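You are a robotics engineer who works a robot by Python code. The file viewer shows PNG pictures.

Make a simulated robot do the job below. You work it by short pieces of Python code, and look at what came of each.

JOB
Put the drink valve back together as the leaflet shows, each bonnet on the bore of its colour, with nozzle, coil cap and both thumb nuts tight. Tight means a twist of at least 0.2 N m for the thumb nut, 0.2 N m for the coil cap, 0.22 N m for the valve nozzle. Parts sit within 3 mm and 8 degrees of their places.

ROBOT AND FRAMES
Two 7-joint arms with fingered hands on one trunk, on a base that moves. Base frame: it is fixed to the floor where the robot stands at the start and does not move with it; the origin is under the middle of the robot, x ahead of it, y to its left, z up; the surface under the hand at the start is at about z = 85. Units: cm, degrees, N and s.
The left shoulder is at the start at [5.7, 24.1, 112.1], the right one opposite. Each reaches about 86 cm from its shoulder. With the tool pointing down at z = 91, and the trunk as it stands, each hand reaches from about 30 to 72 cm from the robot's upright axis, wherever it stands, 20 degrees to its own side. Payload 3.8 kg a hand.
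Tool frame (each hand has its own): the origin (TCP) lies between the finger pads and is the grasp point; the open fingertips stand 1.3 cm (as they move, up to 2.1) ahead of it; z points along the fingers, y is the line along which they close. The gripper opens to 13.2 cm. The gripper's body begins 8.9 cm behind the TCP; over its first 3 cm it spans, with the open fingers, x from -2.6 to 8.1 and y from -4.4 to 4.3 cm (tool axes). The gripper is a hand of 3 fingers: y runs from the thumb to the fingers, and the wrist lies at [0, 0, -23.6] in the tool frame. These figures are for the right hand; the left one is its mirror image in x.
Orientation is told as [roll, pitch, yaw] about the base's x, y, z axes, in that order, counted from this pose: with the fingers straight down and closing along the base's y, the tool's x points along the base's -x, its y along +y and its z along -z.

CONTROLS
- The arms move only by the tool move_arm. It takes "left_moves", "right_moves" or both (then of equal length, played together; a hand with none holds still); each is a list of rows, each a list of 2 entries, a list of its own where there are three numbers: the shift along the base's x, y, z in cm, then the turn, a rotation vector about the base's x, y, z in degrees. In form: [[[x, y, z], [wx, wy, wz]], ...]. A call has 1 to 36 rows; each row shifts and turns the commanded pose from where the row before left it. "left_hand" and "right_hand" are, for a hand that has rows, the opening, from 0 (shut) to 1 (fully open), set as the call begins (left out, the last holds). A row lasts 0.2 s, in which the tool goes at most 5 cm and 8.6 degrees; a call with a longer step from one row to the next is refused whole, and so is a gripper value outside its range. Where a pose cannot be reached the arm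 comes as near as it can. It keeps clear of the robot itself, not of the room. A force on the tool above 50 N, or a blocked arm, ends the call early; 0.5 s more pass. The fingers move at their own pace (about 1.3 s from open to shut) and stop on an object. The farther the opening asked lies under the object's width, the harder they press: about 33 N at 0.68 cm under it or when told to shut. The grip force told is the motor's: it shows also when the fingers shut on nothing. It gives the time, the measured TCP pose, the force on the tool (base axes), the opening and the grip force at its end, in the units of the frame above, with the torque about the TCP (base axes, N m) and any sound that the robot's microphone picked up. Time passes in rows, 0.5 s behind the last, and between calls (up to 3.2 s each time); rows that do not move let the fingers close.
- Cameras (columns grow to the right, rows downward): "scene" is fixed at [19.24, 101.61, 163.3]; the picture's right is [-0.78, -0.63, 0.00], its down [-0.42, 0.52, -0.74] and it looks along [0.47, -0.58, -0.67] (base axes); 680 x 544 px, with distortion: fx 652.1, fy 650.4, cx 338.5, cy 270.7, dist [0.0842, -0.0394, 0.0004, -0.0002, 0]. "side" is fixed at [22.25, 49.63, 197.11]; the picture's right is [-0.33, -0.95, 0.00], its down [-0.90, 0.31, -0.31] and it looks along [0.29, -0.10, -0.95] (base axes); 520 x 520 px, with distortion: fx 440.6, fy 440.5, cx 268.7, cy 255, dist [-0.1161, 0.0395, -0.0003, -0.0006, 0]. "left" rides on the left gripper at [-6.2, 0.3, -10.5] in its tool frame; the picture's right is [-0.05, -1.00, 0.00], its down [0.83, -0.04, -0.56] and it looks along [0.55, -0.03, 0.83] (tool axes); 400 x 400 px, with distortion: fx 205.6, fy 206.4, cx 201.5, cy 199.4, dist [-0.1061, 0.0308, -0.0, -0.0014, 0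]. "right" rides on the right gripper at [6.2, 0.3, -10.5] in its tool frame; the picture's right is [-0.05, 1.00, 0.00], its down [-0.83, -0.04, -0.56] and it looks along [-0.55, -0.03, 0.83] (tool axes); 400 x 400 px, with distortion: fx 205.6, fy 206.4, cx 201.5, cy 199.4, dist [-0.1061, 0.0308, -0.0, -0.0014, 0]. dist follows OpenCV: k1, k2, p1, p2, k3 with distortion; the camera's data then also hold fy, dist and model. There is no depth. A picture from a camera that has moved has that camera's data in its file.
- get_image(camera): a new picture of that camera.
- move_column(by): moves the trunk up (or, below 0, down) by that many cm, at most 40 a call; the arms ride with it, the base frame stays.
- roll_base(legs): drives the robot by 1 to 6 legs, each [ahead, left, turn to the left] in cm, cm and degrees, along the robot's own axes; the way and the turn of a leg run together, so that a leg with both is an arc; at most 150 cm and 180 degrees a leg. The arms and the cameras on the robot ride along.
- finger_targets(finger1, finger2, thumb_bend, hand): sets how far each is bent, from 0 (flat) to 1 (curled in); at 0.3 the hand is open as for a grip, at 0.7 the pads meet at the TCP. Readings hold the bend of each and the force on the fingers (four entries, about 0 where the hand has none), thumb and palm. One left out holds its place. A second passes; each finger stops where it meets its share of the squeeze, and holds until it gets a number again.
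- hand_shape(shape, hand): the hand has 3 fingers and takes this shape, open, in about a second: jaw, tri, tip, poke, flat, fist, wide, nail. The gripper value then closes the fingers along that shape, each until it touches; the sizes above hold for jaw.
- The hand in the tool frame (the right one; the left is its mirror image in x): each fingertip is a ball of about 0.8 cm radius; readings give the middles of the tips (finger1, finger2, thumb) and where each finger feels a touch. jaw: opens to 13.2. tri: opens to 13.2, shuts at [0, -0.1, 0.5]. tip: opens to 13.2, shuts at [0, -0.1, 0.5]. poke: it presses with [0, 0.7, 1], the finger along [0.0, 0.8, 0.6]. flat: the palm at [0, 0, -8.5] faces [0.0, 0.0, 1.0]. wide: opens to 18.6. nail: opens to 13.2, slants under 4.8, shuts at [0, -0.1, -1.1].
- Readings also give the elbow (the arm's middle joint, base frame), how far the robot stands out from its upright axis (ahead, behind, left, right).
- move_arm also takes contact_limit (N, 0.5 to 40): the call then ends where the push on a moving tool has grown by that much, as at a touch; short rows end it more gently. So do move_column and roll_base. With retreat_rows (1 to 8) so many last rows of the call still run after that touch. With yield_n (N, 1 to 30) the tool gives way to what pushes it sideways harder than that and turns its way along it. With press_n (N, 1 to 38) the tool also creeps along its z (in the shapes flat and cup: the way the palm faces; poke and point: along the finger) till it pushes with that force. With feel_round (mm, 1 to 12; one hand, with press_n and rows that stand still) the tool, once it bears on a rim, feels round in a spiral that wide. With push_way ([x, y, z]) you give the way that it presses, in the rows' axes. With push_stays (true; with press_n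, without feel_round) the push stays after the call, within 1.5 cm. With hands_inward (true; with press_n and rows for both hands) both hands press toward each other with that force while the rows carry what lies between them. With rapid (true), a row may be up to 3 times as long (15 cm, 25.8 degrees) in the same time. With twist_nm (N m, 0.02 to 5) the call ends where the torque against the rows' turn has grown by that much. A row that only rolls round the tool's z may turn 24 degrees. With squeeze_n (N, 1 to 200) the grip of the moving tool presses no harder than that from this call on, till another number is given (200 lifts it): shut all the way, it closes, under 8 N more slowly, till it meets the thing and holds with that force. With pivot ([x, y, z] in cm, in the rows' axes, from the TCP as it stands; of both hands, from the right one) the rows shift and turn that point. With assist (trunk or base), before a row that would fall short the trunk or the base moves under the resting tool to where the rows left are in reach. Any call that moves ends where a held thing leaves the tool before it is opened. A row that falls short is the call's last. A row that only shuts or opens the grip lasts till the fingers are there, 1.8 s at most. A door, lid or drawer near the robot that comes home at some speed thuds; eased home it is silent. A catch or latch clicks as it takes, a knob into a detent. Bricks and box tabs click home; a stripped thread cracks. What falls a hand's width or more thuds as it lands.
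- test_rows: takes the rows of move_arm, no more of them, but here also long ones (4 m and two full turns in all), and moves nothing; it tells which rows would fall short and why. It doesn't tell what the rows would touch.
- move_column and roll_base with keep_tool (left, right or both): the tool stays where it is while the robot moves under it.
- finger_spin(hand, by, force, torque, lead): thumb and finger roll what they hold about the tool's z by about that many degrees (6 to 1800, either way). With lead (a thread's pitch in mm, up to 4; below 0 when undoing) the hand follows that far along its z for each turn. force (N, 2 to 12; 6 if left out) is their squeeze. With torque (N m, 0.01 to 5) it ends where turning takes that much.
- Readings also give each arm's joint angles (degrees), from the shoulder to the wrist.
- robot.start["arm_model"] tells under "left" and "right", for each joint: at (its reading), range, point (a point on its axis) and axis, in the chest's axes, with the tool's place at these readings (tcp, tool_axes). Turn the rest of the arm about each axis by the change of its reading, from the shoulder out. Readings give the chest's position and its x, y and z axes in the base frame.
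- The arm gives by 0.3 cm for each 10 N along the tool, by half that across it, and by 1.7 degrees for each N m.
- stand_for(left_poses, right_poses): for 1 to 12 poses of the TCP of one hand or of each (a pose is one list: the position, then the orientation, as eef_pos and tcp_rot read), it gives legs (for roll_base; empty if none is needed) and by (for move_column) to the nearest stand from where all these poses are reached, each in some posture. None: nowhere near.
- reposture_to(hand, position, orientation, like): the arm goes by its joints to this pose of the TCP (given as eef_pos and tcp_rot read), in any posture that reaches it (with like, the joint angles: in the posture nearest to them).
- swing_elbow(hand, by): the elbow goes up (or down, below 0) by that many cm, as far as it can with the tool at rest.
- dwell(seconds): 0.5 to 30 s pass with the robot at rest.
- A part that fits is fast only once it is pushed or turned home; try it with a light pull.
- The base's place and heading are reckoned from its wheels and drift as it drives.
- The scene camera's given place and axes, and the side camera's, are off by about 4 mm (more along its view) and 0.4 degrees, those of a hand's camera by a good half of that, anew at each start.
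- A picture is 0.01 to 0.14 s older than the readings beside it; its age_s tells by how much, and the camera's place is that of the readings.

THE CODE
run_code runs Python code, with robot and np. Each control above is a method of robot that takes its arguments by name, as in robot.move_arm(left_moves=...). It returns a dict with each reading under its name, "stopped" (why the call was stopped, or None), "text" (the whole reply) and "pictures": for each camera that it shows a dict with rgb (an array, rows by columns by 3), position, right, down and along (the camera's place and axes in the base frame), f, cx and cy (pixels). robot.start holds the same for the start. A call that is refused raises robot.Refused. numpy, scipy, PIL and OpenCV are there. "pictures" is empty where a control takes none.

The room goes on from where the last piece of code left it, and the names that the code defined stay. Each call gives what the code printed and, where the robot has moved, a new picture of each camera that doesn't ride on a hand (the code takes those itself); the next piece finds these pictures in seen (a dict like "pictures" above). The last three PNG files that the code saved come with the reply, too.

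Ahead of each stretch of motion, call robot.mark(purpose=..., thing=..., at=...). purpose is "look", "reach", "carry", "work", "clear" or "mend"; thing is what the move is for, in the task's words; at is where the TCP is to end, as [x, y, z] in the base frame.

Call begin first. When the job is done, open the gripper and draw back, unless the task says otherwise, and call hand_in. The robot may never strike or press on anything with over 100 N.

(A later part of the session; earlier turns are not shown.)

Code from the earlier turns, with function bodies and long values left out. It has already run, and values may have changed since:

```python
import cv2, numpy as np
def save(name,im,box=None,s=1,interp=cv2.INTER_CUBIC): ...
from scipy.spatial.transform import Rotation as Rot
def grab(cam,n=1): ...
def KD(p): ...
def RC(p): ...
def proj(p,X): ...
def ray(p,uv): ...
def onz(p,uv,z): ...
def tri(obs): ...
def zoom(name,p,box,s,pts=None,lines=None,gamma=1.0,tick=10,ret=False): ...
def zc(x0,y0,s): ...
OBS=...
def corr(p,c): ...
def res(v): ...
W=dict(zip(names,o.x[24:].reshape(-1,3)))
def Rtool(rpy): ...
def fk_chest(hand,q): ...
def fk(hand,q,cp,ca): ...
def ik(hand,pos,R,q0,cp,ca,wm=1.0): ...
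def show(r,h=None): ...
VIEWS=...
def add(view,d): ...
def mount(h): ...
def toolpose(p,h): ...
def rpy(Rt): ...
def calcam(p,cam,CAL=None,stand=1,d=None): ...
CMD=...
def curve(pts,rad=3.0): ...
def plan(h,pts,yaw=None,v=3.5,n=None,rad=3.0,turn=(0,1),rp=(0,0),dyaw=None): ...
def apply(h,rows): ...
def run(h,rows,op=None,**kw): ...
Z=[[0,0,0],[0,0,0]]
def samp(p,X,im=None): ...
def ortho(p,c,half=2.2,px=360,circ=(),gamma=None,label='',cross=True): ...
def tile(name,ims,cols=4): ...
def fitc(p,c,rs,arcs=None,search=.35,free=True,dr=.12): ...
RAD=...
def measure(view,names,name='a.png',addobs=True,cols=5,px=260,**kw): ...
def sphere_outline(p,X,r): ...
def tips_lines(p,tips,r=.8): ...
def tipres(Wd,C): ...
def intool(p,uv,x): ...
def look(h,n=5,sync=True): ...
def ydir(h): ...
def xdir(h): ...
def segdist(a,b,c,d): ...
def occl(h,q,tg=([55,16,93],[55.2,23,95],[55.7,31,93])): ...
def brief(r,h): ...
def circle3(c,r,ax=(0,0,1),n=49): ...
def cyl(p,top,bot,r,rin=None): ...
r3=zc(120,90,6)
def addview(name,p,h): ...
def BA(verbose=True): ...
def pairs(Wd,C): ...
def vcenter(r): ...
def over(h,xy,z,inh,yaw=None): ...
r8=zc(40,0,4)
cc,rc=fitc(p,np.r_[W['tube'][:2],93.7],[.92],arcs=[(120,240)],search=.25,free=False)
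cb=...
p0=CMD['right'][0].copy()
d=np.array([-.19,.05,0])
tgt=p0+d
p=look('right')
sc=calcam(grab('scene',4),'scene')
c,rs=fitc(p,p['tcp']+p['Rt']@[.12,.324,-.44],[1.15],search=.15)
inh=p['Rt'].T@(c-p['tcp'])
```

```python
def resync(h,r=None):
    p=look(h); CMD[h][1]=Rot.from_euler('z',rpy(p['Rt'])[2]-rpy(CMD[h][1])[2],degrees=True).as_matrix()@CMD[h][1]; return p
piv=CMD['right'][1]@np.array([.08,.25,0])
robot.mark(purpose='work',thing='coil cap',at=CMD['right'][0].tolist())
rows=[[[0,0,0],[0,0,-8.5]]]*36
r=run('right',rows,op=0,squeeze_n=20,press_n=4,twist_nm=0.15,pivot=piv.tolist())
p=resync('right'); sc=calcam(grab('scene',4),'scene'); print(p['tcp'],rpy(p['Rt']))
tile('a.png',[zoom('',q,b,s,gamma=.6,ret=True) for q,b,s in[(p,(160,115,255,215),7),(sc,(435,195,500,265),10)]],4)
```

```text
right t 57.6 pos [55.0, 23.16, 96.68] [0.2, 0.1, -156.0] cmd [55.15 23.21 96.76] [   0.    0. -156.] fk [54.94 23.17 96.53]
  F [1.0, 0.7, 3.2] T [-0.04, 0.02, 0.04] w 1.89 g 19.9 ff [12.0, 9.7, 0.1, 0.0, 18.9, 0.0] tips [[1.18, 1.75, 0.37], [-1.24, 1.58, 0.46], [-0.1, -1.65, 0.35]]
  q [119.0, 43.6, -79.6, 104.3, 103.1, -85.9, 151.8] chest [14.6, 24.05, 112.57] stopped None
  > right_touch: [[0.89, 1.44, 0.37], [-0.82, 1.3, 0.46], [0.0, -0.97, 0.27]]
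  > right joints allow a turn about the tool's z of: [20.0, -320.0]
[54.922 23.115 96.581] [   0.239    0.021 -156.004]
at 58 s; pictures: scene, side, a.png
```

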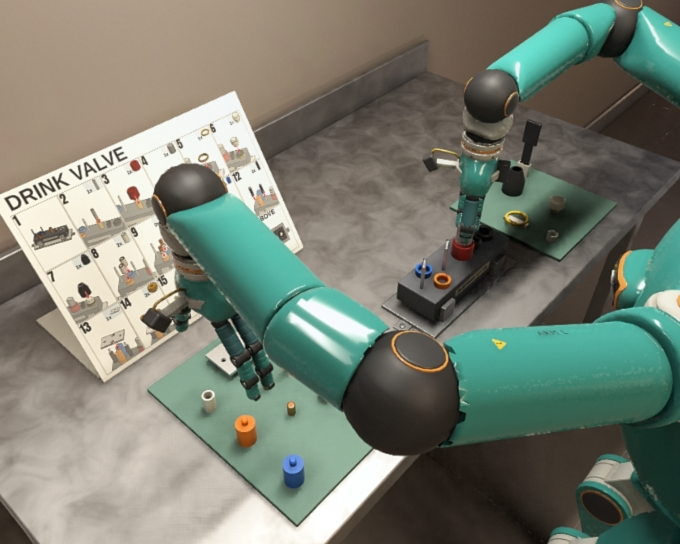

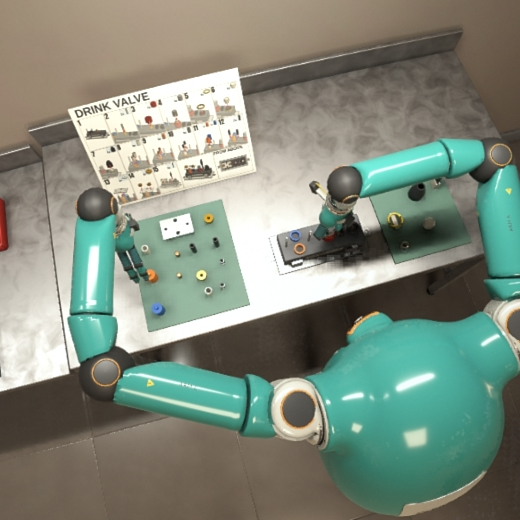

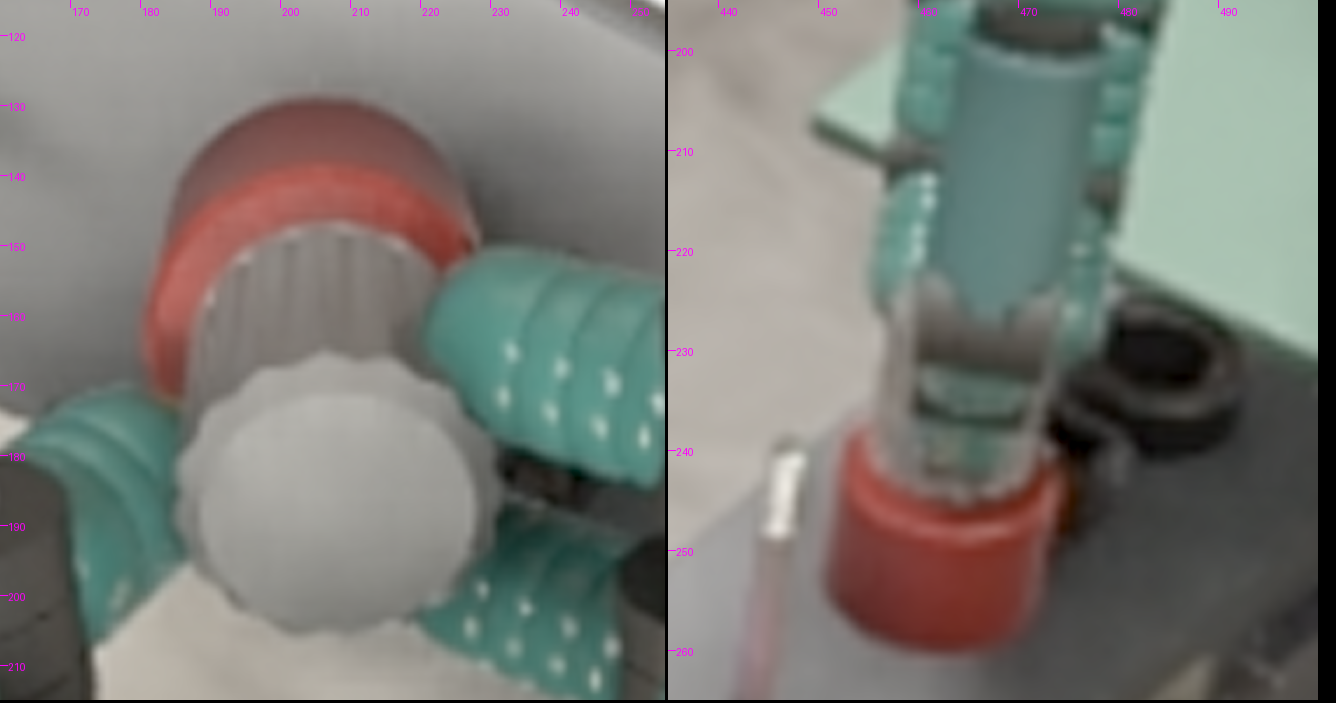

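```python
def axis_from_touch(r,h):
    T=np.array(r[h+'_touch'])[:,:2]; A=2*(T[0]-T[1:]); b=(T[0]**2).sum()-(T[1:]**2).sum(1); return np.linalg.solve(A,b)
def rewind(h,off,ang,op,lift=.6,dz=0,off2=None):
    """off: the part's axis in the tool frame now; wind back by ang about it"""
    off2=off if off2 is None else off2
    R=CMD[h][1]; a=R@np.array([off[0],off[1],0]); n=int(np.ceil((ang-16)/23.5))
    R2=Rot.from_euler('z',ang,degrees=True).as_matrix()@R; b=R2@np.array([off2[0],off2[1],0])
    rows=[Z,[(a+[0,0,lift]).tolist(),[0,0,8]]]+[[[0,0,0],[0,0,(ang-16)/n]]]*n+[[(-b+[0,0,dz-lift]).tolist(),[0,0,8]]]
    return run(h,rows,op=op)
def turn(h,off,ang,step,**kw):
    piv=CMD[h][1]@np.array([off[0],off[1],0]); n=int(np.ceil(ang/step))
    pre=[Z] if kw.pop('shut',False) else []
    r=run(h,pre+[[[0,0,0],[0,0,-ang/n]]]*n,pivot=piv.tolist(),**kw); return r
print(axis_from_touch(r,'right'))
robot.mark(purpose='work',thing='coil cap',at=CMD['right'][0].tolist())
r=rewind('right',(.08,.28),306,3.1,off2=(.05,.25))
p=resync('right'); print(p['tcp'])
c,rs=fitc(p,np.r_[W['tube'][:2],97.1],[1.15],search=.25); inh=p['Rt'].T@(c-p['tcp']); print('cap',c,rs,inh)
```

```text
[0.118 0.356]
right t 62.1 pos [55.32, 23.04, 96.33] [0.3, 0.0, 150.1] cmd [55.19 23.13 96.58] [  0.   0. 150.] fk [55.23 23.05 96.33]
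  F [-0.3, 0.1, 0.0] T [0.01, -0.04, -0.02] w 3.14 g 0.0 ff [0.0, 0.1, 0.1, 0.0, 0.1, 0.1] tips [[1.14, 2.35, 0.65], [-1.25, 2.31, 0.56], [0.04, -2.4, 0.37]]
  q [107.7, 39.9, -64.8, 103.2, 95.0, -98.3, -153.1] chest [14.61, 23.93, 112.46] stopped None
  > right joints allow a turn about the tool's z of: [330.0, -20.0]
[55.254 23.02  96.4  ]
cap [55.024 22.93  97.1  ] [1.159] [-0.155  0.194 -0.699]
at 62 s; pictures: scene, side
```

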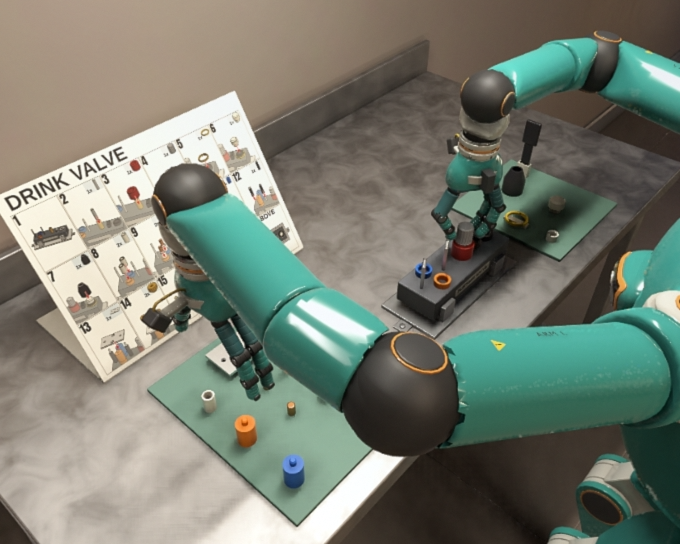

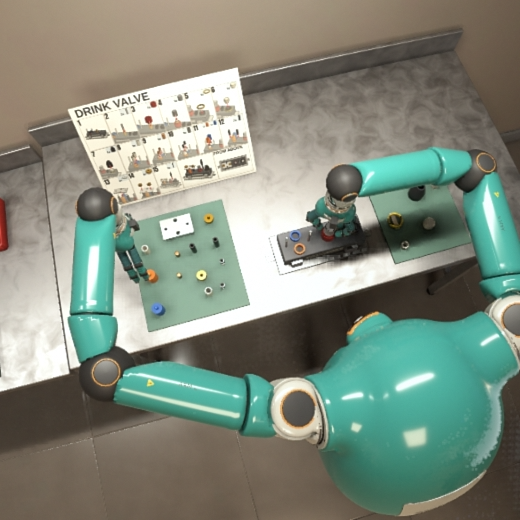

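```python
sc=calcam(grab('scene',6),'scene')
def zon(p,uv,xy):
    C,d=ray(p,uv); d=d[0]; t=np.dot(np.array(xy[:2])-C[:2],d[:2])/np.dot(d[:2],d[:2]); X=C+d*t; return X
print('before',zon(sc,(466.0,224.8),W['tube']))
uvh=proj(p,c)[0]; print('now hand',zon(p,uvh,W['tube']))
tile('a.png',[zoom('',q,b,s,gamma=.6,ret=True) for q,b,s in[(p,(160,115,255,215),7),(sc,(445,195,490,265),10)]],4)
```

```text
before [55.175 22.873 97.264]
now hand [55.182 22.84  97.386]
at 62 s; pictures: a.png
```

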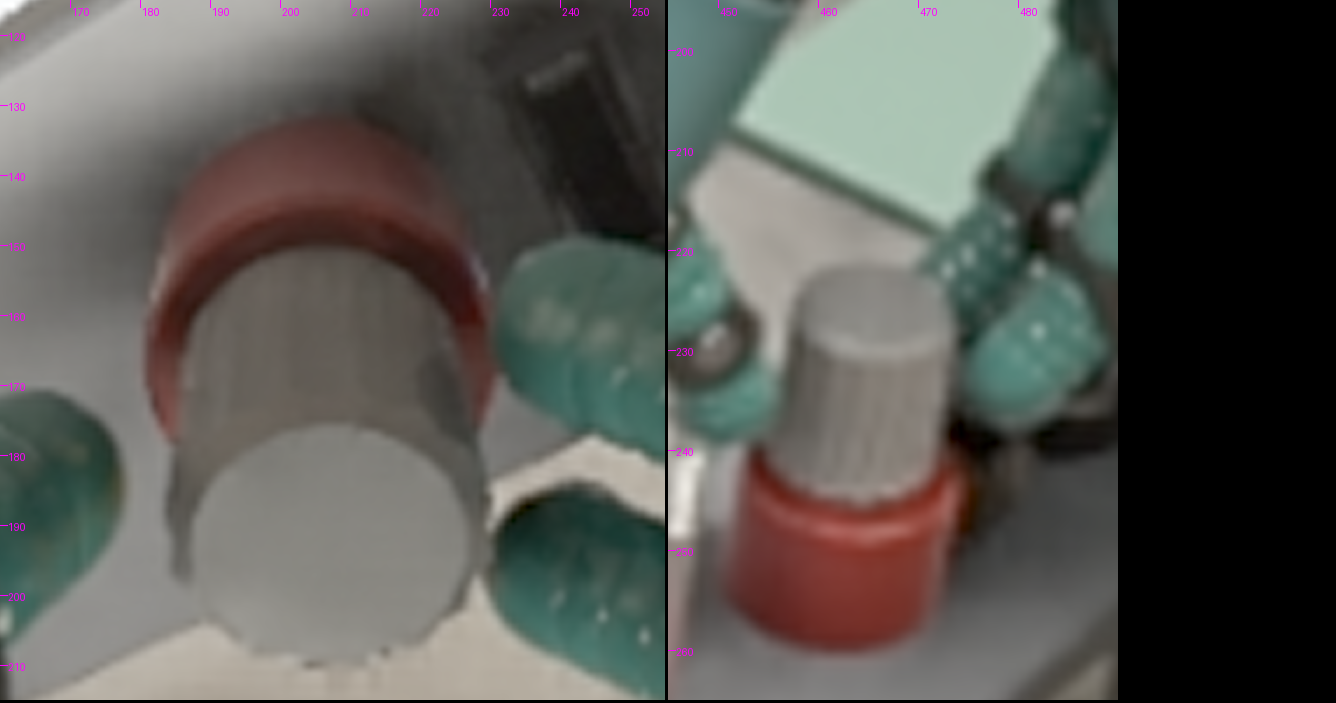

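```python
d=-.1*xdir('right')+[0,0,.25]
r=run('right',[[d.tolist(),[0,0,0]],Z],op=0,squeeze_n=20)
off=axis_from_touch(r,'right'); print(off)
off=(off+[.05,.25])/2
r=turn('right',off,306,8.5,press_n=4,twist_nm=0.15)
p=resync('right'); print(p['tcp'],rpy(p['Rt']))
```

```text
right t 62.9 pos [55.12, 23.18, 96.73] [0.1, 0.1, 150.0] cmd [55.17 23.07 96.65] [  0.    0.  150.2] fk [55.11 23.01 96.59]
  F [-0.3, 0.9, 0.5] T [-0.01, 0.02, -0.03] w 1.79 g 6.9 ff [1.3, 1.1, 0.1, 0.0, 1.8, 0.0] tips [[1.2, 1.82, 0.64], [-1.16, 1.59, 0.74], [-0.04, -2.1, 0.44]]
  q [107.9, 40.0, -64.6, 103.4, 95.3, -98.5, -152.7] chest [14.61, 23.92, 112.46] stopped None
  > right_touch: [[0.86, 1.2, 0.65], [-0.83, 1.09, 0.61], [-0.08, -1.21, 0.39]]
  > right joints allow a turn about the tool's z of: [330.0, -20.0]
[0.082 0.115]
right t 70.5 pos [54.96, 23.02, 96.37] [0.0, 0.1, -156.1] cmd [55.17 23.07 96.65] [   0.     0.  -155.8] fk [55.   22.97 96.3 ]
  F [-0.1, -2.4, 2.5] T [-0.03, 0.0, 0.03] w 1.92 g 19.9 ff [11.4, 9.8, 0.0, 0.0, 17.8, 0.0] tips [[1.23, 1.62, 0.47], [-1.23, 1.53, 0.33], [-0.05, -1.89, 0.27]]
  q [110.2, 41.4, -68.2, 104.2, 96.9, -95.0, 153.3] chest [14.62, 23.92, 112.45] stopped None
  > right_touch: [[0.82, 1.2, 0.48], [-0.88, 0.96, 0.35], [-0.03, -1.18, 0.23]]
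  > right joints allow a turn about the tool's z of: [20.0, -320.0]
[54.971 22.994 96.373] [  -0.087    0.061 -156.184]
at 70 s; pictures: scene, side
```

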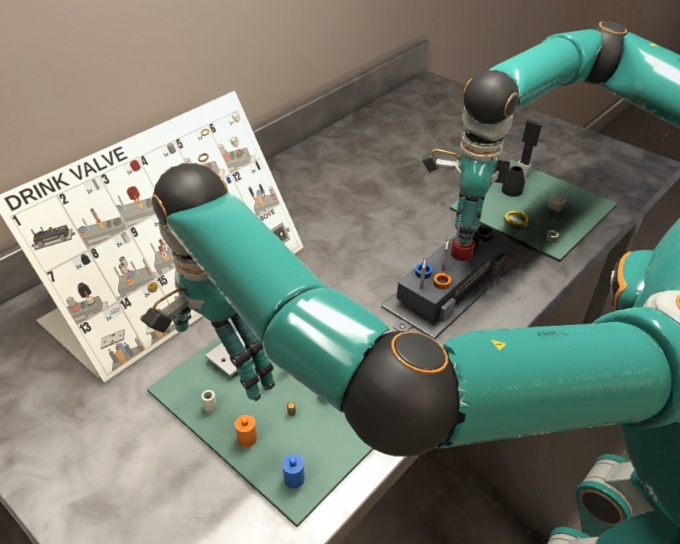

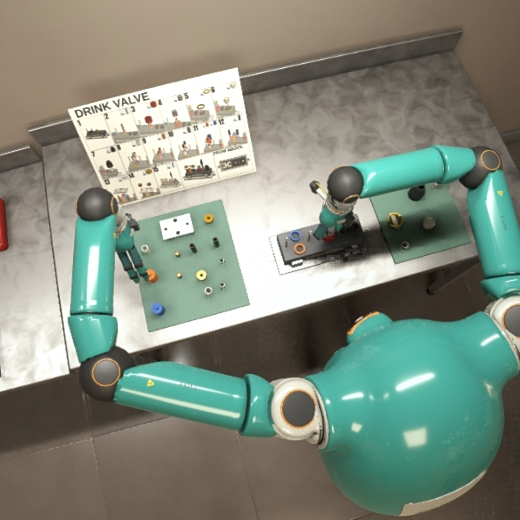

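```python
off=axis_from_touch(r,'right'); print(off)
r=rewind('right',off*[.7,1]+[0,.04],306,3.1,dz=.35,off2=(.06,.2))
p=resync('right'); sc=calcam(grab('scene',6),'scene'); print(p['tcp'])
c,rs=fitc(p,np.r_[W['tube'][:2],96.9],[1.15],search=.25); print(zon(p,proj(p,c)[0],W['tube']),p['Rt'].T@(np.r_[W['tube'][:2],96.9]-p['tcp']))
tile('a.png',[zoom('',q,b,s,gamma=.6,ret=True) for q,b,s in[(p,(160,115,255,215),7),(sc,(445,195,490,265),10)]],4)
```

```text
[0.107 0.113]
right t 75.0 pos [55.21, 23.21, 96.65] [0.1, -0.2, 150.3] cmd [55.15 23.09 96.72] [  0.    0.  149.8] fk [55.22 23.17 96.53]
  F [-0.3, 0.4, 0.7] T [0.03, -0.02, 0.0] w 3.13 g 0.0 ff [0.1, 0.0, 0.0, 0.0, 0.1, 0.1] tips [[1.23, 2.44, 0.62], [-1.16, 2.35, 0.43], [0.0, -2.4, 0.35]]
  q [106.2, 39.1, -62.6, 103.1, 93.9, -100.0, -153.1] chest [14.6, 23.93, 112.51] stopped None
  > right joints allow a turn about the tool's z of: [330.0, -20.0]
[55.192 23.18  96.577]
[55.211 22.891 97.269] [ 0.159  0.244 -0.323]
at 75 s; pictures: scene, side, a.png
```

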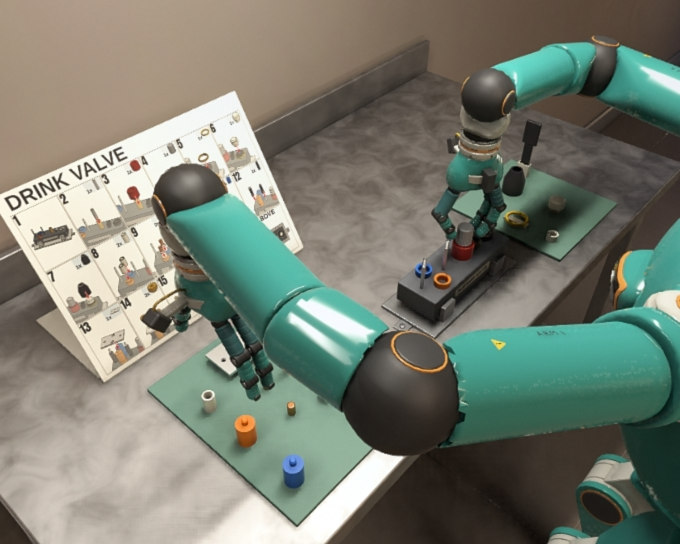

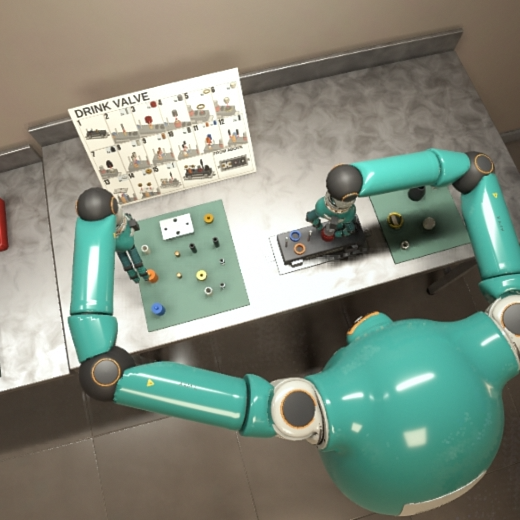

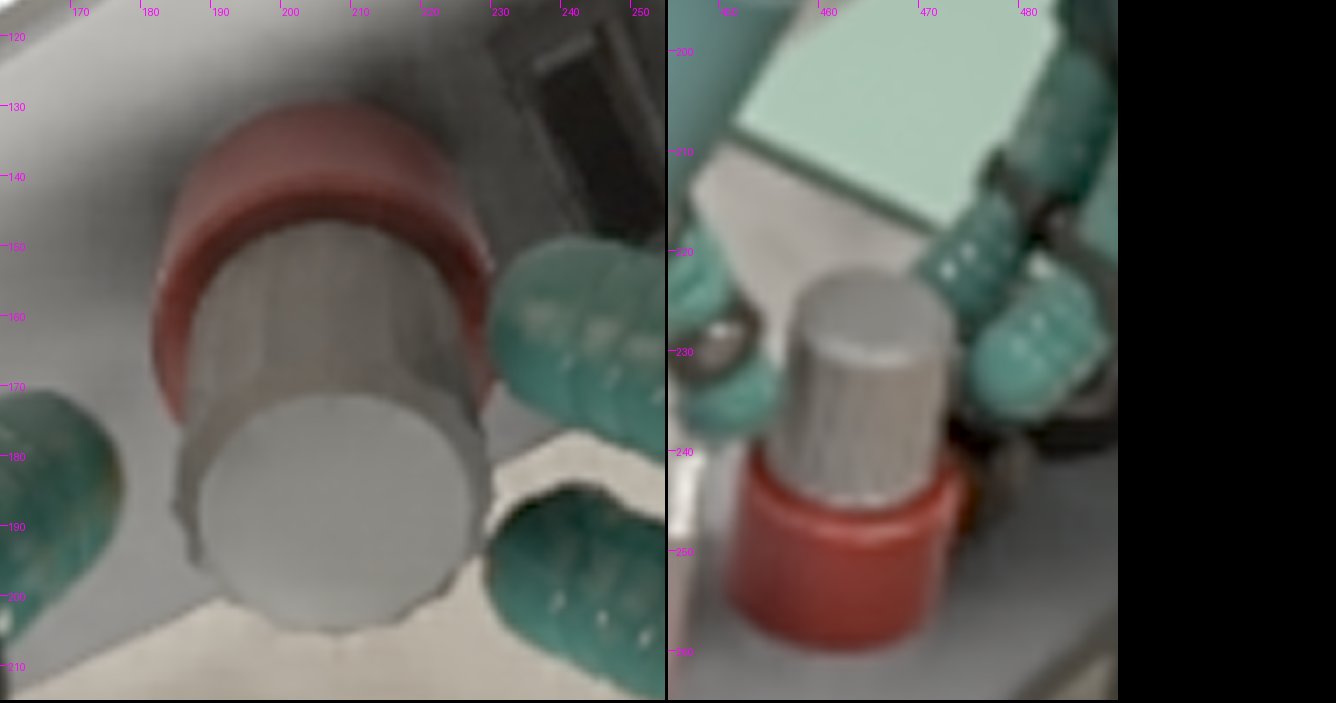

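```python
r=turn('right',(.08,.22),297,8.5,shut=True,op=0,squeeze_n=20,press_n=3,twist_nm=0.15)
p=resync('right'); print(p['tcp'],rpy(p['Rt']))
```

```text
right t 83.6 pos [55.07, 23.06, 96.29] [0.2, 0.0, -147.3] cmd [55.19 23.18 96.58] [   0.     0.  -146.7] fk [54.92 23.03 96.25]
  F [1.8, 1.2, 3.3] T [-0.02, -0.07, 0.05] w 1.99 g 20.2 ff [10.7, 8.2, 0.0, 0.0, 17.4, 0.0] tips [[1.25, 1.75, 0.51], [-1.23, 1.62, 0.5], [-0.05, -1.64, 0.28]]
  q [106.9, 39.8, -64.1, 104.1, 94.4, -98.7, 144.9] chest [14.59, 23.94, 112.51] stopped None
  > right_touch: [[0.98, 1.34, 0.56], [-0.77, 1.22, 0.49], [-0.04, -1.06, 0.31]]
  > right joints allow a turn about the tool's z of: [30.0, -310.0]
[54.988 23.038 96.276] [   0.159   -0.005 -147.337]
at 84 s; pictures: scene, side
```

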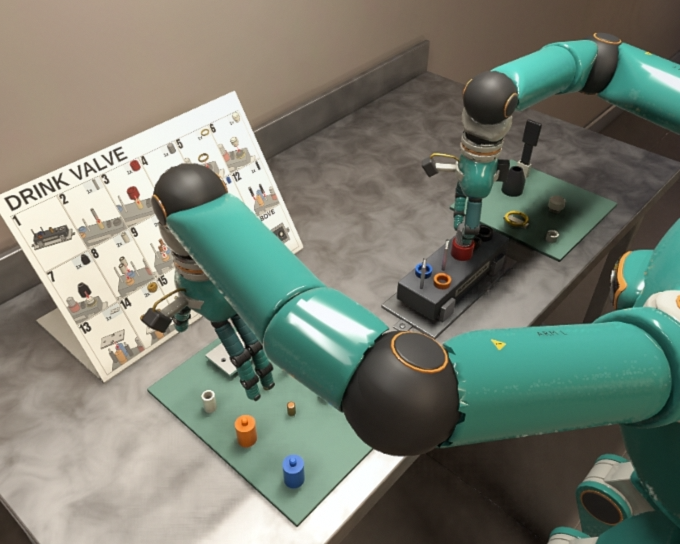

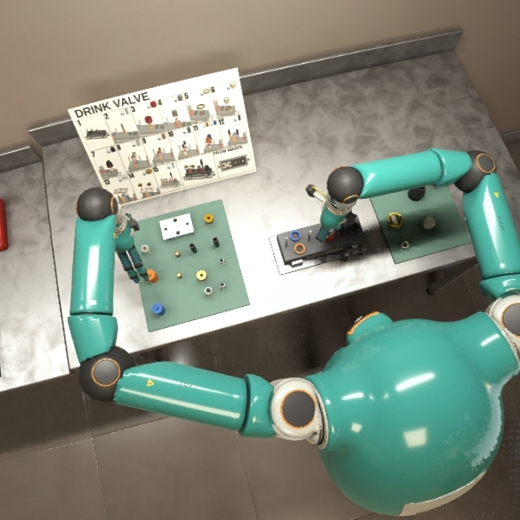

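```python
sc_prev=sc
off=axis_from_touch(r,'right'); print(off)
r=rewind('right',(.1,.26),297,3.1,dz=.35,off2=(.06,.2))
p=resync('right'); sc=calcam(grab('scene',8),'scene'); print(p['tcp'])
c,rs=fitc(p,np.r_[W['tube'][:2],96.9],[1.15],search=.25); print(zon(p,proj(p,c)[0],W['tube']),p['Rt'].T@(np.r_[W['tube'][:2],96.9]-p['tcp']))
for q in(sc_prev,sc):
    g=q['f32'][218:250,463:466].mean(1); print(g[:,0].round(0)); print(g[:,1].round(0))
tile('a.png',[zoom('',q,b,s,gamma=.6,ret=True) for q,b,s in[(p,(160,115,255,215),7),(sc_prev,(445,195,490,265),10),(sc,(445,195,490,265),10)]],4)
```

```text
[0.175 0.266]
right t 88.0 pos [55.34, 23.11, 96.53] [0.2, 0.0, 150.0] cmd [55.26 23.08 96.63] [  0.    0.  149.7] fk [55.25 22.99 96.46]
  F [0.0, -0.3, 0.5] T [-0.02, -0.02, 0.04] w 3.09 g 0.1 ff [0.0, 0.0, 0.0, 0.1, 0.0, 0.0] tips [[1.15, 2.4, 0.55], [-1.22, 2.26, 0.54], [0.02, -2.43, 0.37]]
  q [106.5, 39.4, -63.4, 103.2, 94.2, -99.4, -153.1] chest [14.63, 23.86, 112.58] stopped None
  > right joints allow a turn about the tool's z of: [330.0, -20.0]
[55.225 23.032 96.494]
[55.169 22.817 97.067] [ 0.058  0.133 -0.405]
[110. 116. 120. 118.  95.  83.  84.  86.  88.  89.  91.  96. 116. 114.  86.  80.  81.  82.  83.  83.  84.  86.  88.  87.  88.  89.  94. 113.  81.  84. 124.
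 115.]
[106. 111. 115. 114.  90.  80.  81.  83.  86.  87.  89.  94. 114. 111.  80.  73.  74.  76.  76.  76.  77.  78.  80.  80.  81.  82.  84.  93.  42.  24.  50.
  40.]
[110. 115. 120. 123. 108.  83.  80.  82.  83.  84.  83.  84. 100. 124. 104.  78.  79.  80.  80.  82.  83.  84.  84.  84.  86.  87.  87.  91. 110. 102. 129.
 117.]
[105. 110. 115. 118. 104.  79.  77.  80.  82.  82.  81.  83.  99. 121. 100.  72.  72.  73.  73.  74.  76.  77.  77.  77.  79.  80.  77.  71.  71.  39.  51.
  39.]
at 88 s; pictures: scene, side
```

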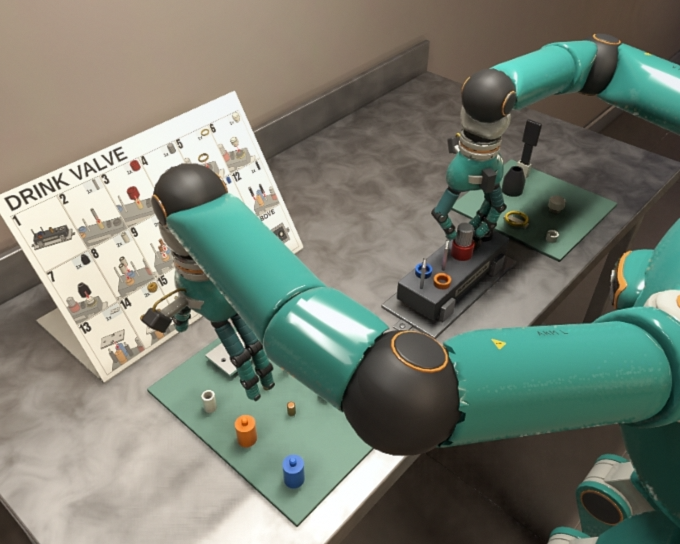

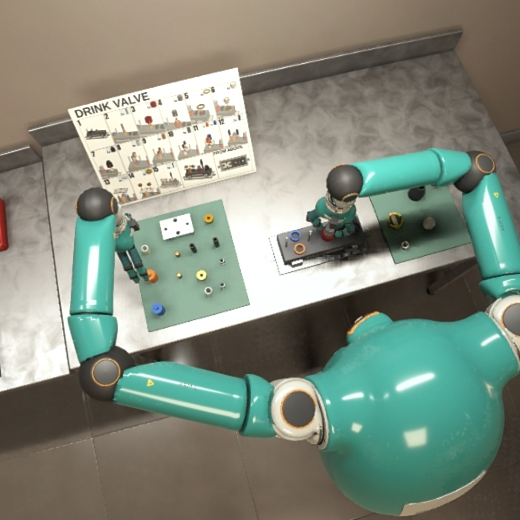

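```python
r=turn('right',(.08,.2),297,8.5,shut=True,op=0,squeeze_n=20,press_n=3,twist_nm=0.15)
p=resync('right'); print(p['tcp'],rpy(p['Rt']))
```

```text
right t 95.0 pos [55.12, 22.74, 96.29] [0.4, -0.1, -66.7] cmd [55.23 23.03 96.49] [   0.     0.  -146.9] fk [55.03 22.76 96.23]
  F [0.4, -1.0, 0.8] T [0.01, -0.02, 0.06] w 1.87 g 20.4 ff [11.7, 8.8, 0.0, 0.0, 18.1, 0.1] tips [[1.15, 1.64, 0.58], [-1.22, 1.64, 0.52], [0.1, -1.73, 0.46]]
  q [106.7, 40.3, -64.2, 104.5, 94.3, -98.3, 64.3] chest [14.63, 23.87, 112.57] stopped stopped in row 28 (right hand): the torque grew by the amount asked; the commanded pose is now the measured one
  > right_touch: [[0.9, 1.13, 0.59], [-0.91, 1.19, 0.54], [0.01, -1.1, 0.33]]
  > right joints allow a turn about the tool's z of: [110.0, -230.0]
  > stopped in row 28 (right hand): the torque grew by the amount asked; the commanded pose is now the measured one
[55.037 22.744 96.258] [  0.329  -0.148 -66.812]
at 95 s; pictures: scene, side
```

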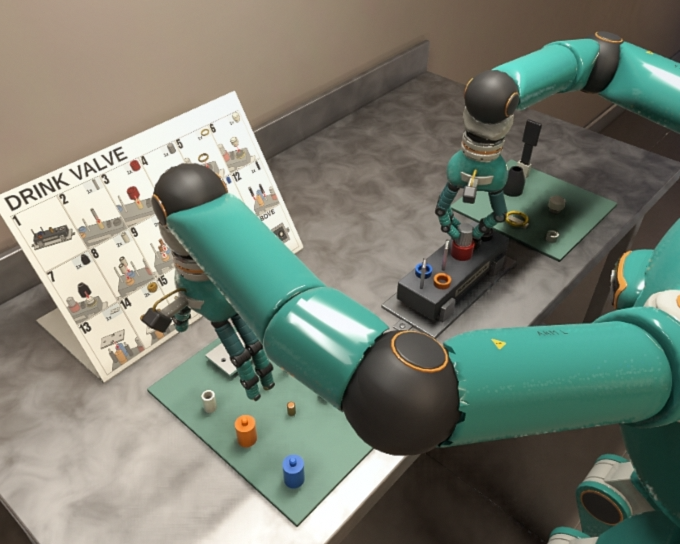

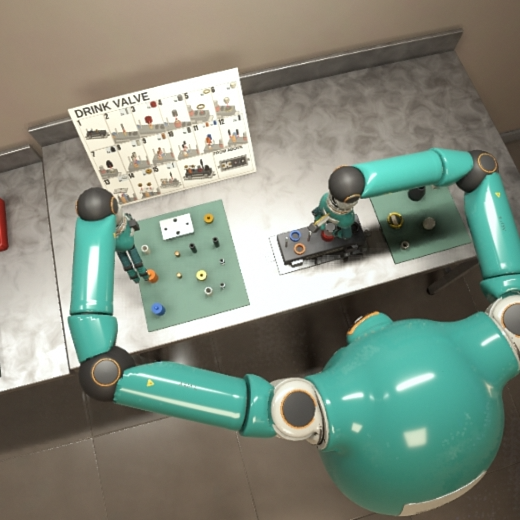

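```python
p_before=p
r=turn('right',(.05,.16),70,2.0,op=0,squeeze_n=30,twist_nm=0.26)
p=resync('right'); print(p['tcp'],rpy(p['Rt']))
tile('a.png',[zoom('',q,(170,135,245,215),7,gamma=.8,ret=True) for q in(p_before,p)],4)
```

```text
right t 97.9 pos [55.08, 22.73, 96.27] [0.6, 0.0, -77.6] cmd [55.04 22.74 96.26] [   0.     0.  -136.8] fk [55.03 22.68 96.27]
  F [-0.5, -0.3, 0.5] T [0.02, -0.05, 0.21] w 1.91 g 30.5 ff [21.4, 13.3, 0.0, 0.0, 28.4, 0.0] tips [[1.15, 1.64, 0.58], [-1.2, 1.69, 0.43], [-0.04, -1.63, 0.33]]
  q [106.7, 40.5, -64.2, 104.8, 94.2, -98.2, 75.2] chest [14.63, 23.86, 112.58] stopped stopped in row 7 (right hand): the torque grew by the amount asked; the commanded pose is now the measured one
  > right_touch: [[0.96, 1.33, 0.54], [-0.81, 1.31, 0.37], [0.12, -1.15, 0.28]]
  > right joints allow a turn about the tool's z of: [100.0, -240.0]
  > stopped in row 7 (right hand): the torque grew by the amount asked; the commanded pose is now the measured one
[54.993 22.741 96.268] [  0.457   0.006 -77.477]
at 98 s; pictures: scene, side, a.png
```

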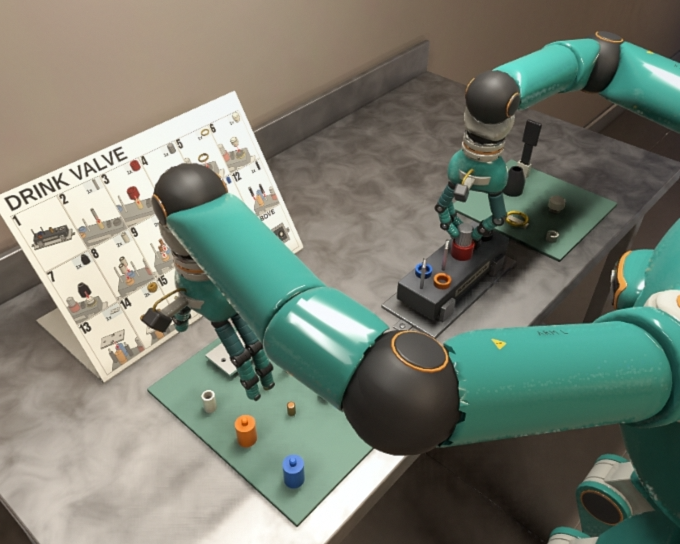

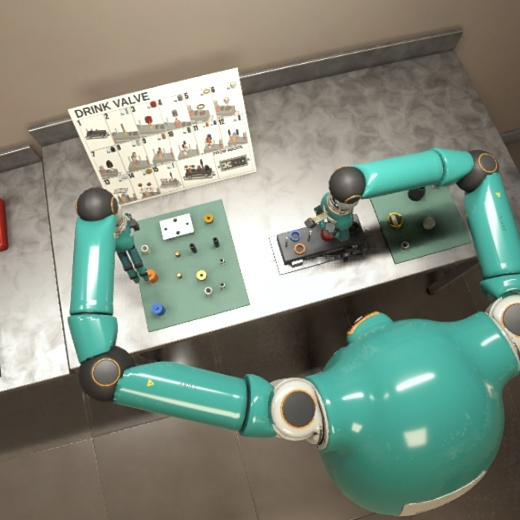

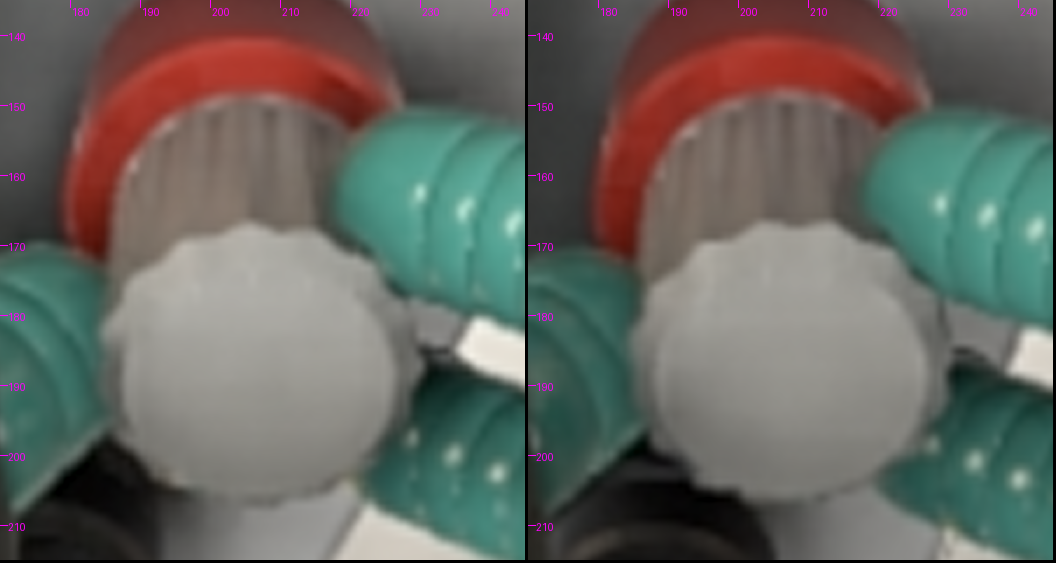

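```python
p0=CMD['right'][0].copy()
tgt=np.r_[W['oring'][:2],91.0]
rows=[Z]+plan('right',[p0+[0,0,4.5],[54.6,8,99],tgt+[0,0,3],tgt],yaw=-3.2,v=3,rad=3,turn=(.15,.9))
robot.mark(purpose='reach',thing='O-ring',at=tgt.tolist())
r=run('right',rows,op=5.6)
p=look('right'); addview('r9',p,'right'); sc=calcam(grab('scene',6),'scene')
RAD['oring']=[1.7,2.14]
measure('r9',['oring','nozzle'],'b.png',search=.2,px=400)
tile('a.png',[zoom('',p,(0,0,400,400),1.6,gamma=.7,ret=True,tick=50),zoom('',sc,(430,195,540,275),8,gamma=.6,ret=True)])
```

```text
right t 102.4 pos [54.62, 2.8, 90.99] [0.5, -0.1, -3.3] cmd [54.49  2.76 91.  ] [ 0.   0.  -3.2] fk [54.54  2.83 91.05]
  F [0.7, 0.3, -0.3] T [0.05, 0.03, -0.02] w 5.58 g 0.1 ff [0.0, 0.0, 0.1, 0.0, 0.0, 0.0] tips [[1.21, 3.65, 0.45], [-1.17, 3.5, 0.44], [-0.08, -3.69, 0.39]]
  q [87.8, 73.4, -59.1, 121.5, 92.3, -91.3, -18.5] chest [14.73, 23.92, 112.62] stopped None
  > right joints allow a turn about the tool's z of: [190.0, -150.0]
oring [54.51  2.69 86.97] d [ 0.02 -0.06] r [1.67 2.15]
nozzle [60.03 -6.41 91.01] d [-0.03  0.01] r [0.85 1.19]
at 102 s; pictures: scene, side, b.png, a.png
```

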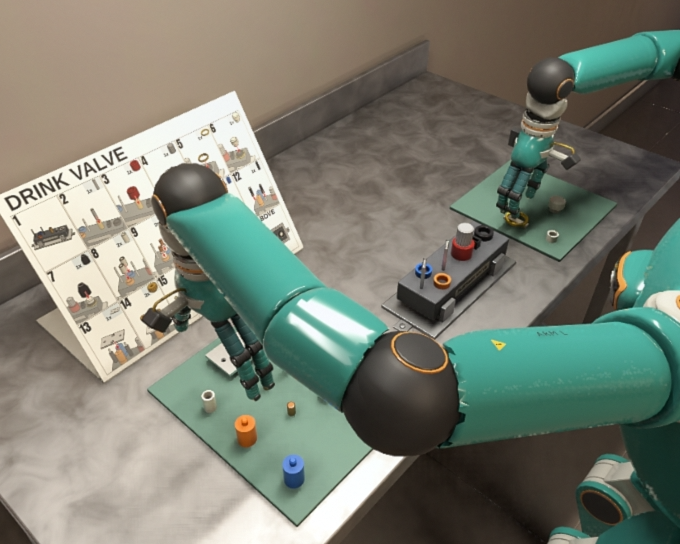

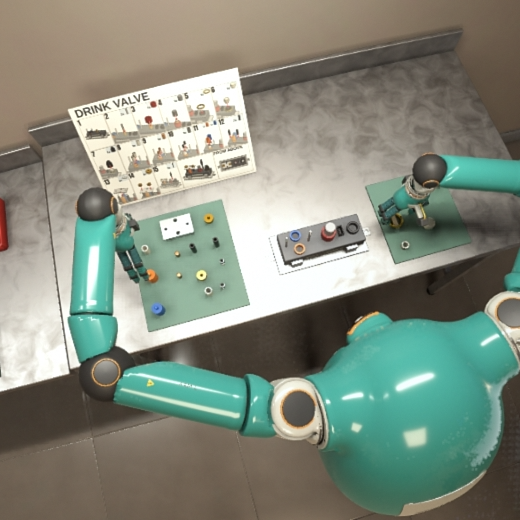

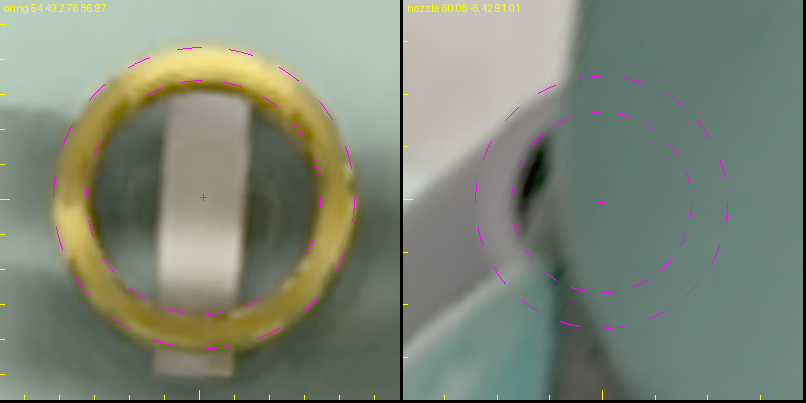

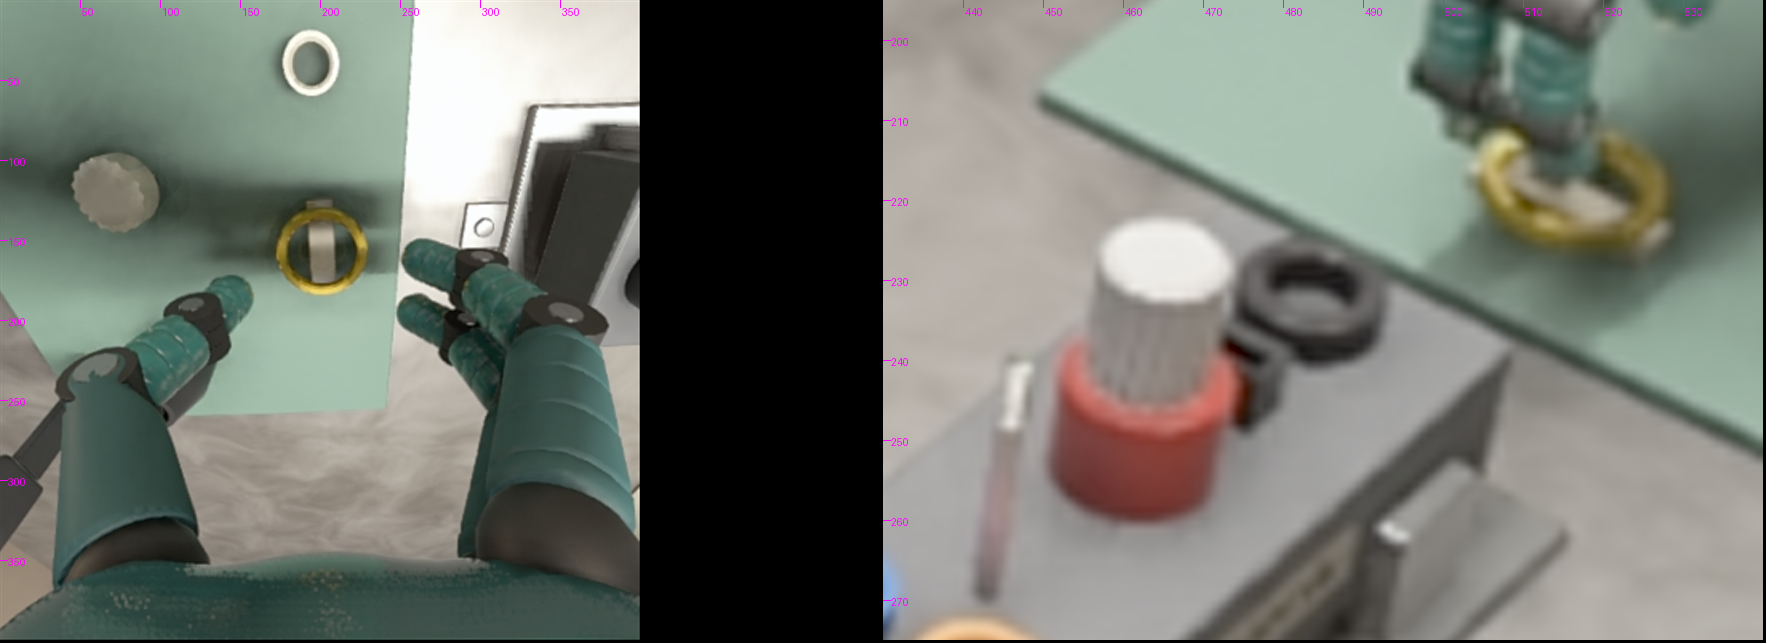

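```python
del OBS['nozzle']['r9']
measure('r9',['diff'],'b.png',search=.3,addobs=False)
c=onz(p,OBS['oring']['r9'],86.97)
tgt=np.r_[c[:2],87.5]-.14*ydir('right')
robot.mark(purpose='reach',thing='O-ring',at=tgt.tolist())
r=run('right',plan('right',[tgt+[0,0,1.5],tgt],v=1.5))
r=run('right',[Z],op=0,squeeze_n=5)
p=look('right'); sc=calcam(grab('scene',6),'scene')
c,rs=fitc(p,c,[1.67,2.15],search=.2); inh=p['Rt'].T@(c-p['tcp']); print(c,rs,'in hand',inh)
tile('a.png',[zoom('',p,(140,130,270,240),5,gamma=.7,ret=True),zoom('',sc,(485,185,545,240),10,gamma=.6,ret=True)])
```

```text
diff [50.4  -5.42 88.37] d [0.08 0.01] r [1.44]
right t 103.5 pos [54.47, 2.48, 87.56] [0.5, -0.1, -3.3] cmd [54.5   2.55 87.5 ] [ 0.   0.  -3.2] fk [54.48  2.5  87.61]
  F [-0.6, 0.0, 0.5] T [-0.01, 0.05, 0.0] w 5.58 g 0.1 ff [0.1, 0.0, 0.0, 0.0, 0.1, 0.2] tips [[1.21, 3.65, 0.45], [-1.17, 3.5, 0.44], [-0.08, -3.69, 0.39]]
  q [84.0, 72.7, -60.9, 121.5, 87.9, -88.3, -18.8] chest [14.73, 23.92, 112.62] stopped None
  > right joints allow a turn about the tool's z of: [190.0, -150.0]
right t 104.8 pos [54.48, 2.49, 87.6] [0.5, -0.1, -3.3] cmd [54.5   2.55 87.5 ] [ 0.   0.  -3.2] fk [54.52  2.52 87.68]
  F [-0.1, -0.1, 0.6] T [-0.01, 0.0, -0.01] w 3.75 g 5.0 ff [1.9, 1.6, 0.0, 0.0, 3.5, 0.0] tips [[1.27, 2.51, 0.45], [-1.31, 2.63, 0.54], [0.02, -2.86, 0.39]]
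  q [84.1, 72.7, -60.9, 121.5, 87.9, -88.3, -18.8] chest [14.73, 23.92, 112.62] stopped None
  > left_mean force: [-0.23, 0.04, 0.01]
  > right_mean force: [-0.1, 0.19, 0.51]
  > right_touch: [[0.78, 2.01, 0.62], [-0.85, 1.97, 0.68], [-0.01, -2.1, 0.53]]
  > right joints allow a turn about the tool's z of: [190.0, -150.0]
[54.497  2.491 86.97 ] [1.686 2.143] in hand [-0.018 -0.026  0.665]
at 105 s; pictures: scene, side, b.png, a.png
```

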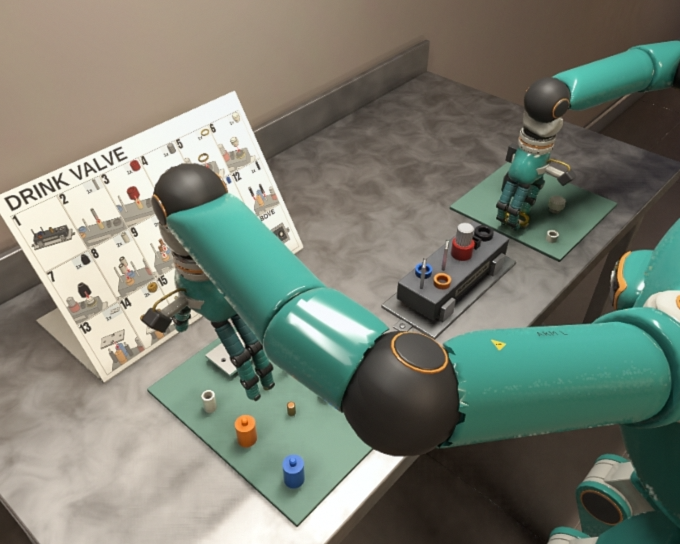

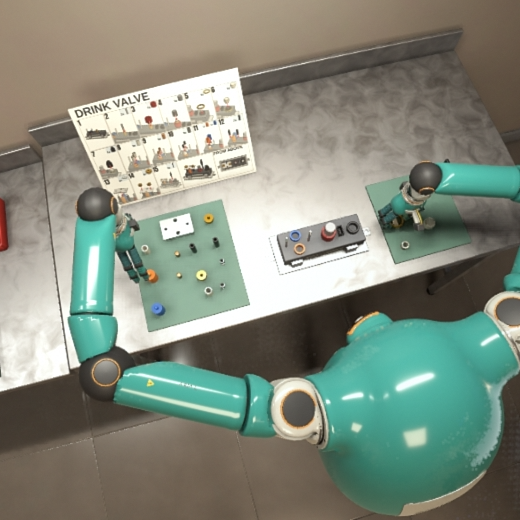

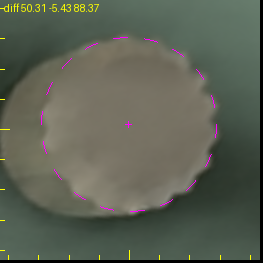

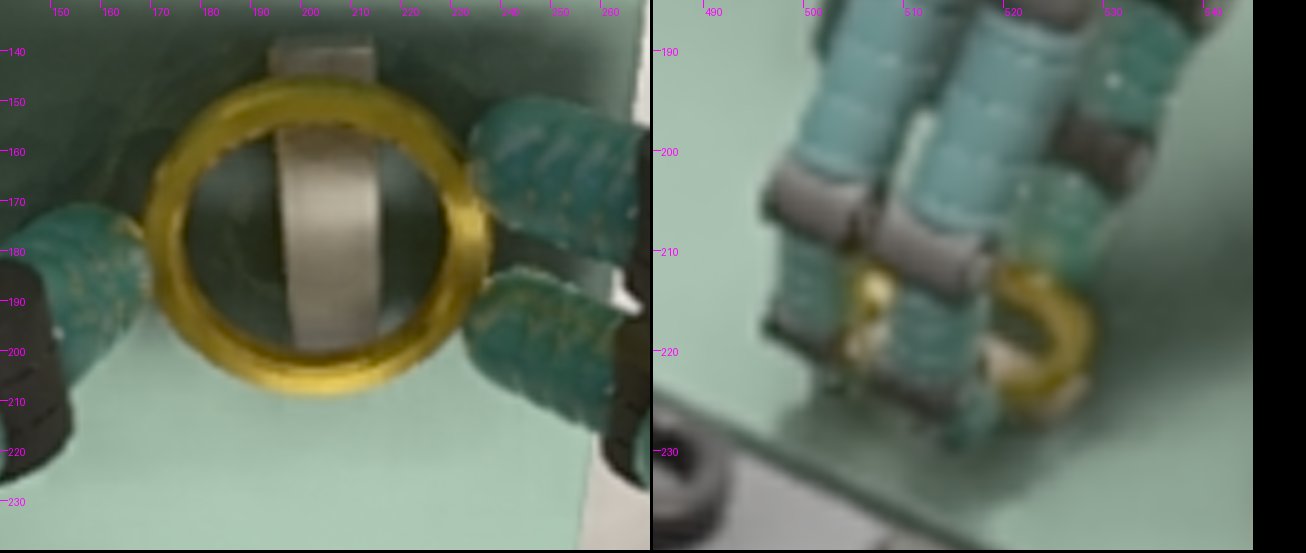

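```python
p0=CMD['right'][0].copy()
tgt=over('right',W['boss'],93.6,inh,yaw=-93.2)
rows=plan('right',[p0+[0,0,6],[54.6,11,96],tgt+[0,0,2],tgt],yaw=-93.2,v=2.5,rad=3,turn=(.1,.8))
robot.mark(purpose='carry',thing='O-ring',at=tgt.tolist())
r=run('right',rows)
p=look('right'); addview('r10',p,'right'); sc=calcam(grab('scene',6),'scene')
c,rs=fitc(p,p['tcp']+p['Rt']@inh,[1.68,2.14],search=.2); inh=p['Rt'].T@(c-p['tcp']); print(c,rs,'in hand',inh)
tile('a.png',[zoom('',p,(140,120,270,240),5,gamma=.6,ret=True,lines=cyl(p,W['boss'],90.85,1.67,1.05)),zoom('',sc,(455,195,515,255),10,gamma=.6,ret=True,lines=[proj(sc,circle3(c,1.91))]),ortho(p,W['boss'],2.5,500)],3)
```

```text
right t 106.1 pos [54.35, 2.46, 89.99] [0.3, 0.0, -7.5] cmd [54.83 16.13 93.6 ] [  0.    0.  -93.2] fk [54.52  2.49 90.14]
  F [0.0, 0.7, 0.0] T [0.01, -0.01, -0.01] w 2.08 g 0.0 ff [0.0, 0.1, 0.0, 0.0, 0.1, 0.0] tips [[1.21, 1.87, 0.63], [-1.21, 1.88, 0.55], [0.0, -2.01, 0.37]]
  q [86.2, 73.4, -58.9, 121.6, 91.0, -90.9, -14.7] chest [14.73, 23.91, 112.62] stopped stopped in row 5 (right hand): the held thing left the tool; the commanded pose is now the measured one
  > right joints allow a turn about the tool's z of: [180.0, -150.0]
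  > stopped in row 5 (right hand): the held thing left the tool; the commanded pose is now the measured one
[54.281  2.5   89.394] [1.665 2.128] in hand [ 0.113 -0.001  0.665]
at 106 s; pictures: scene, side, a.png
```

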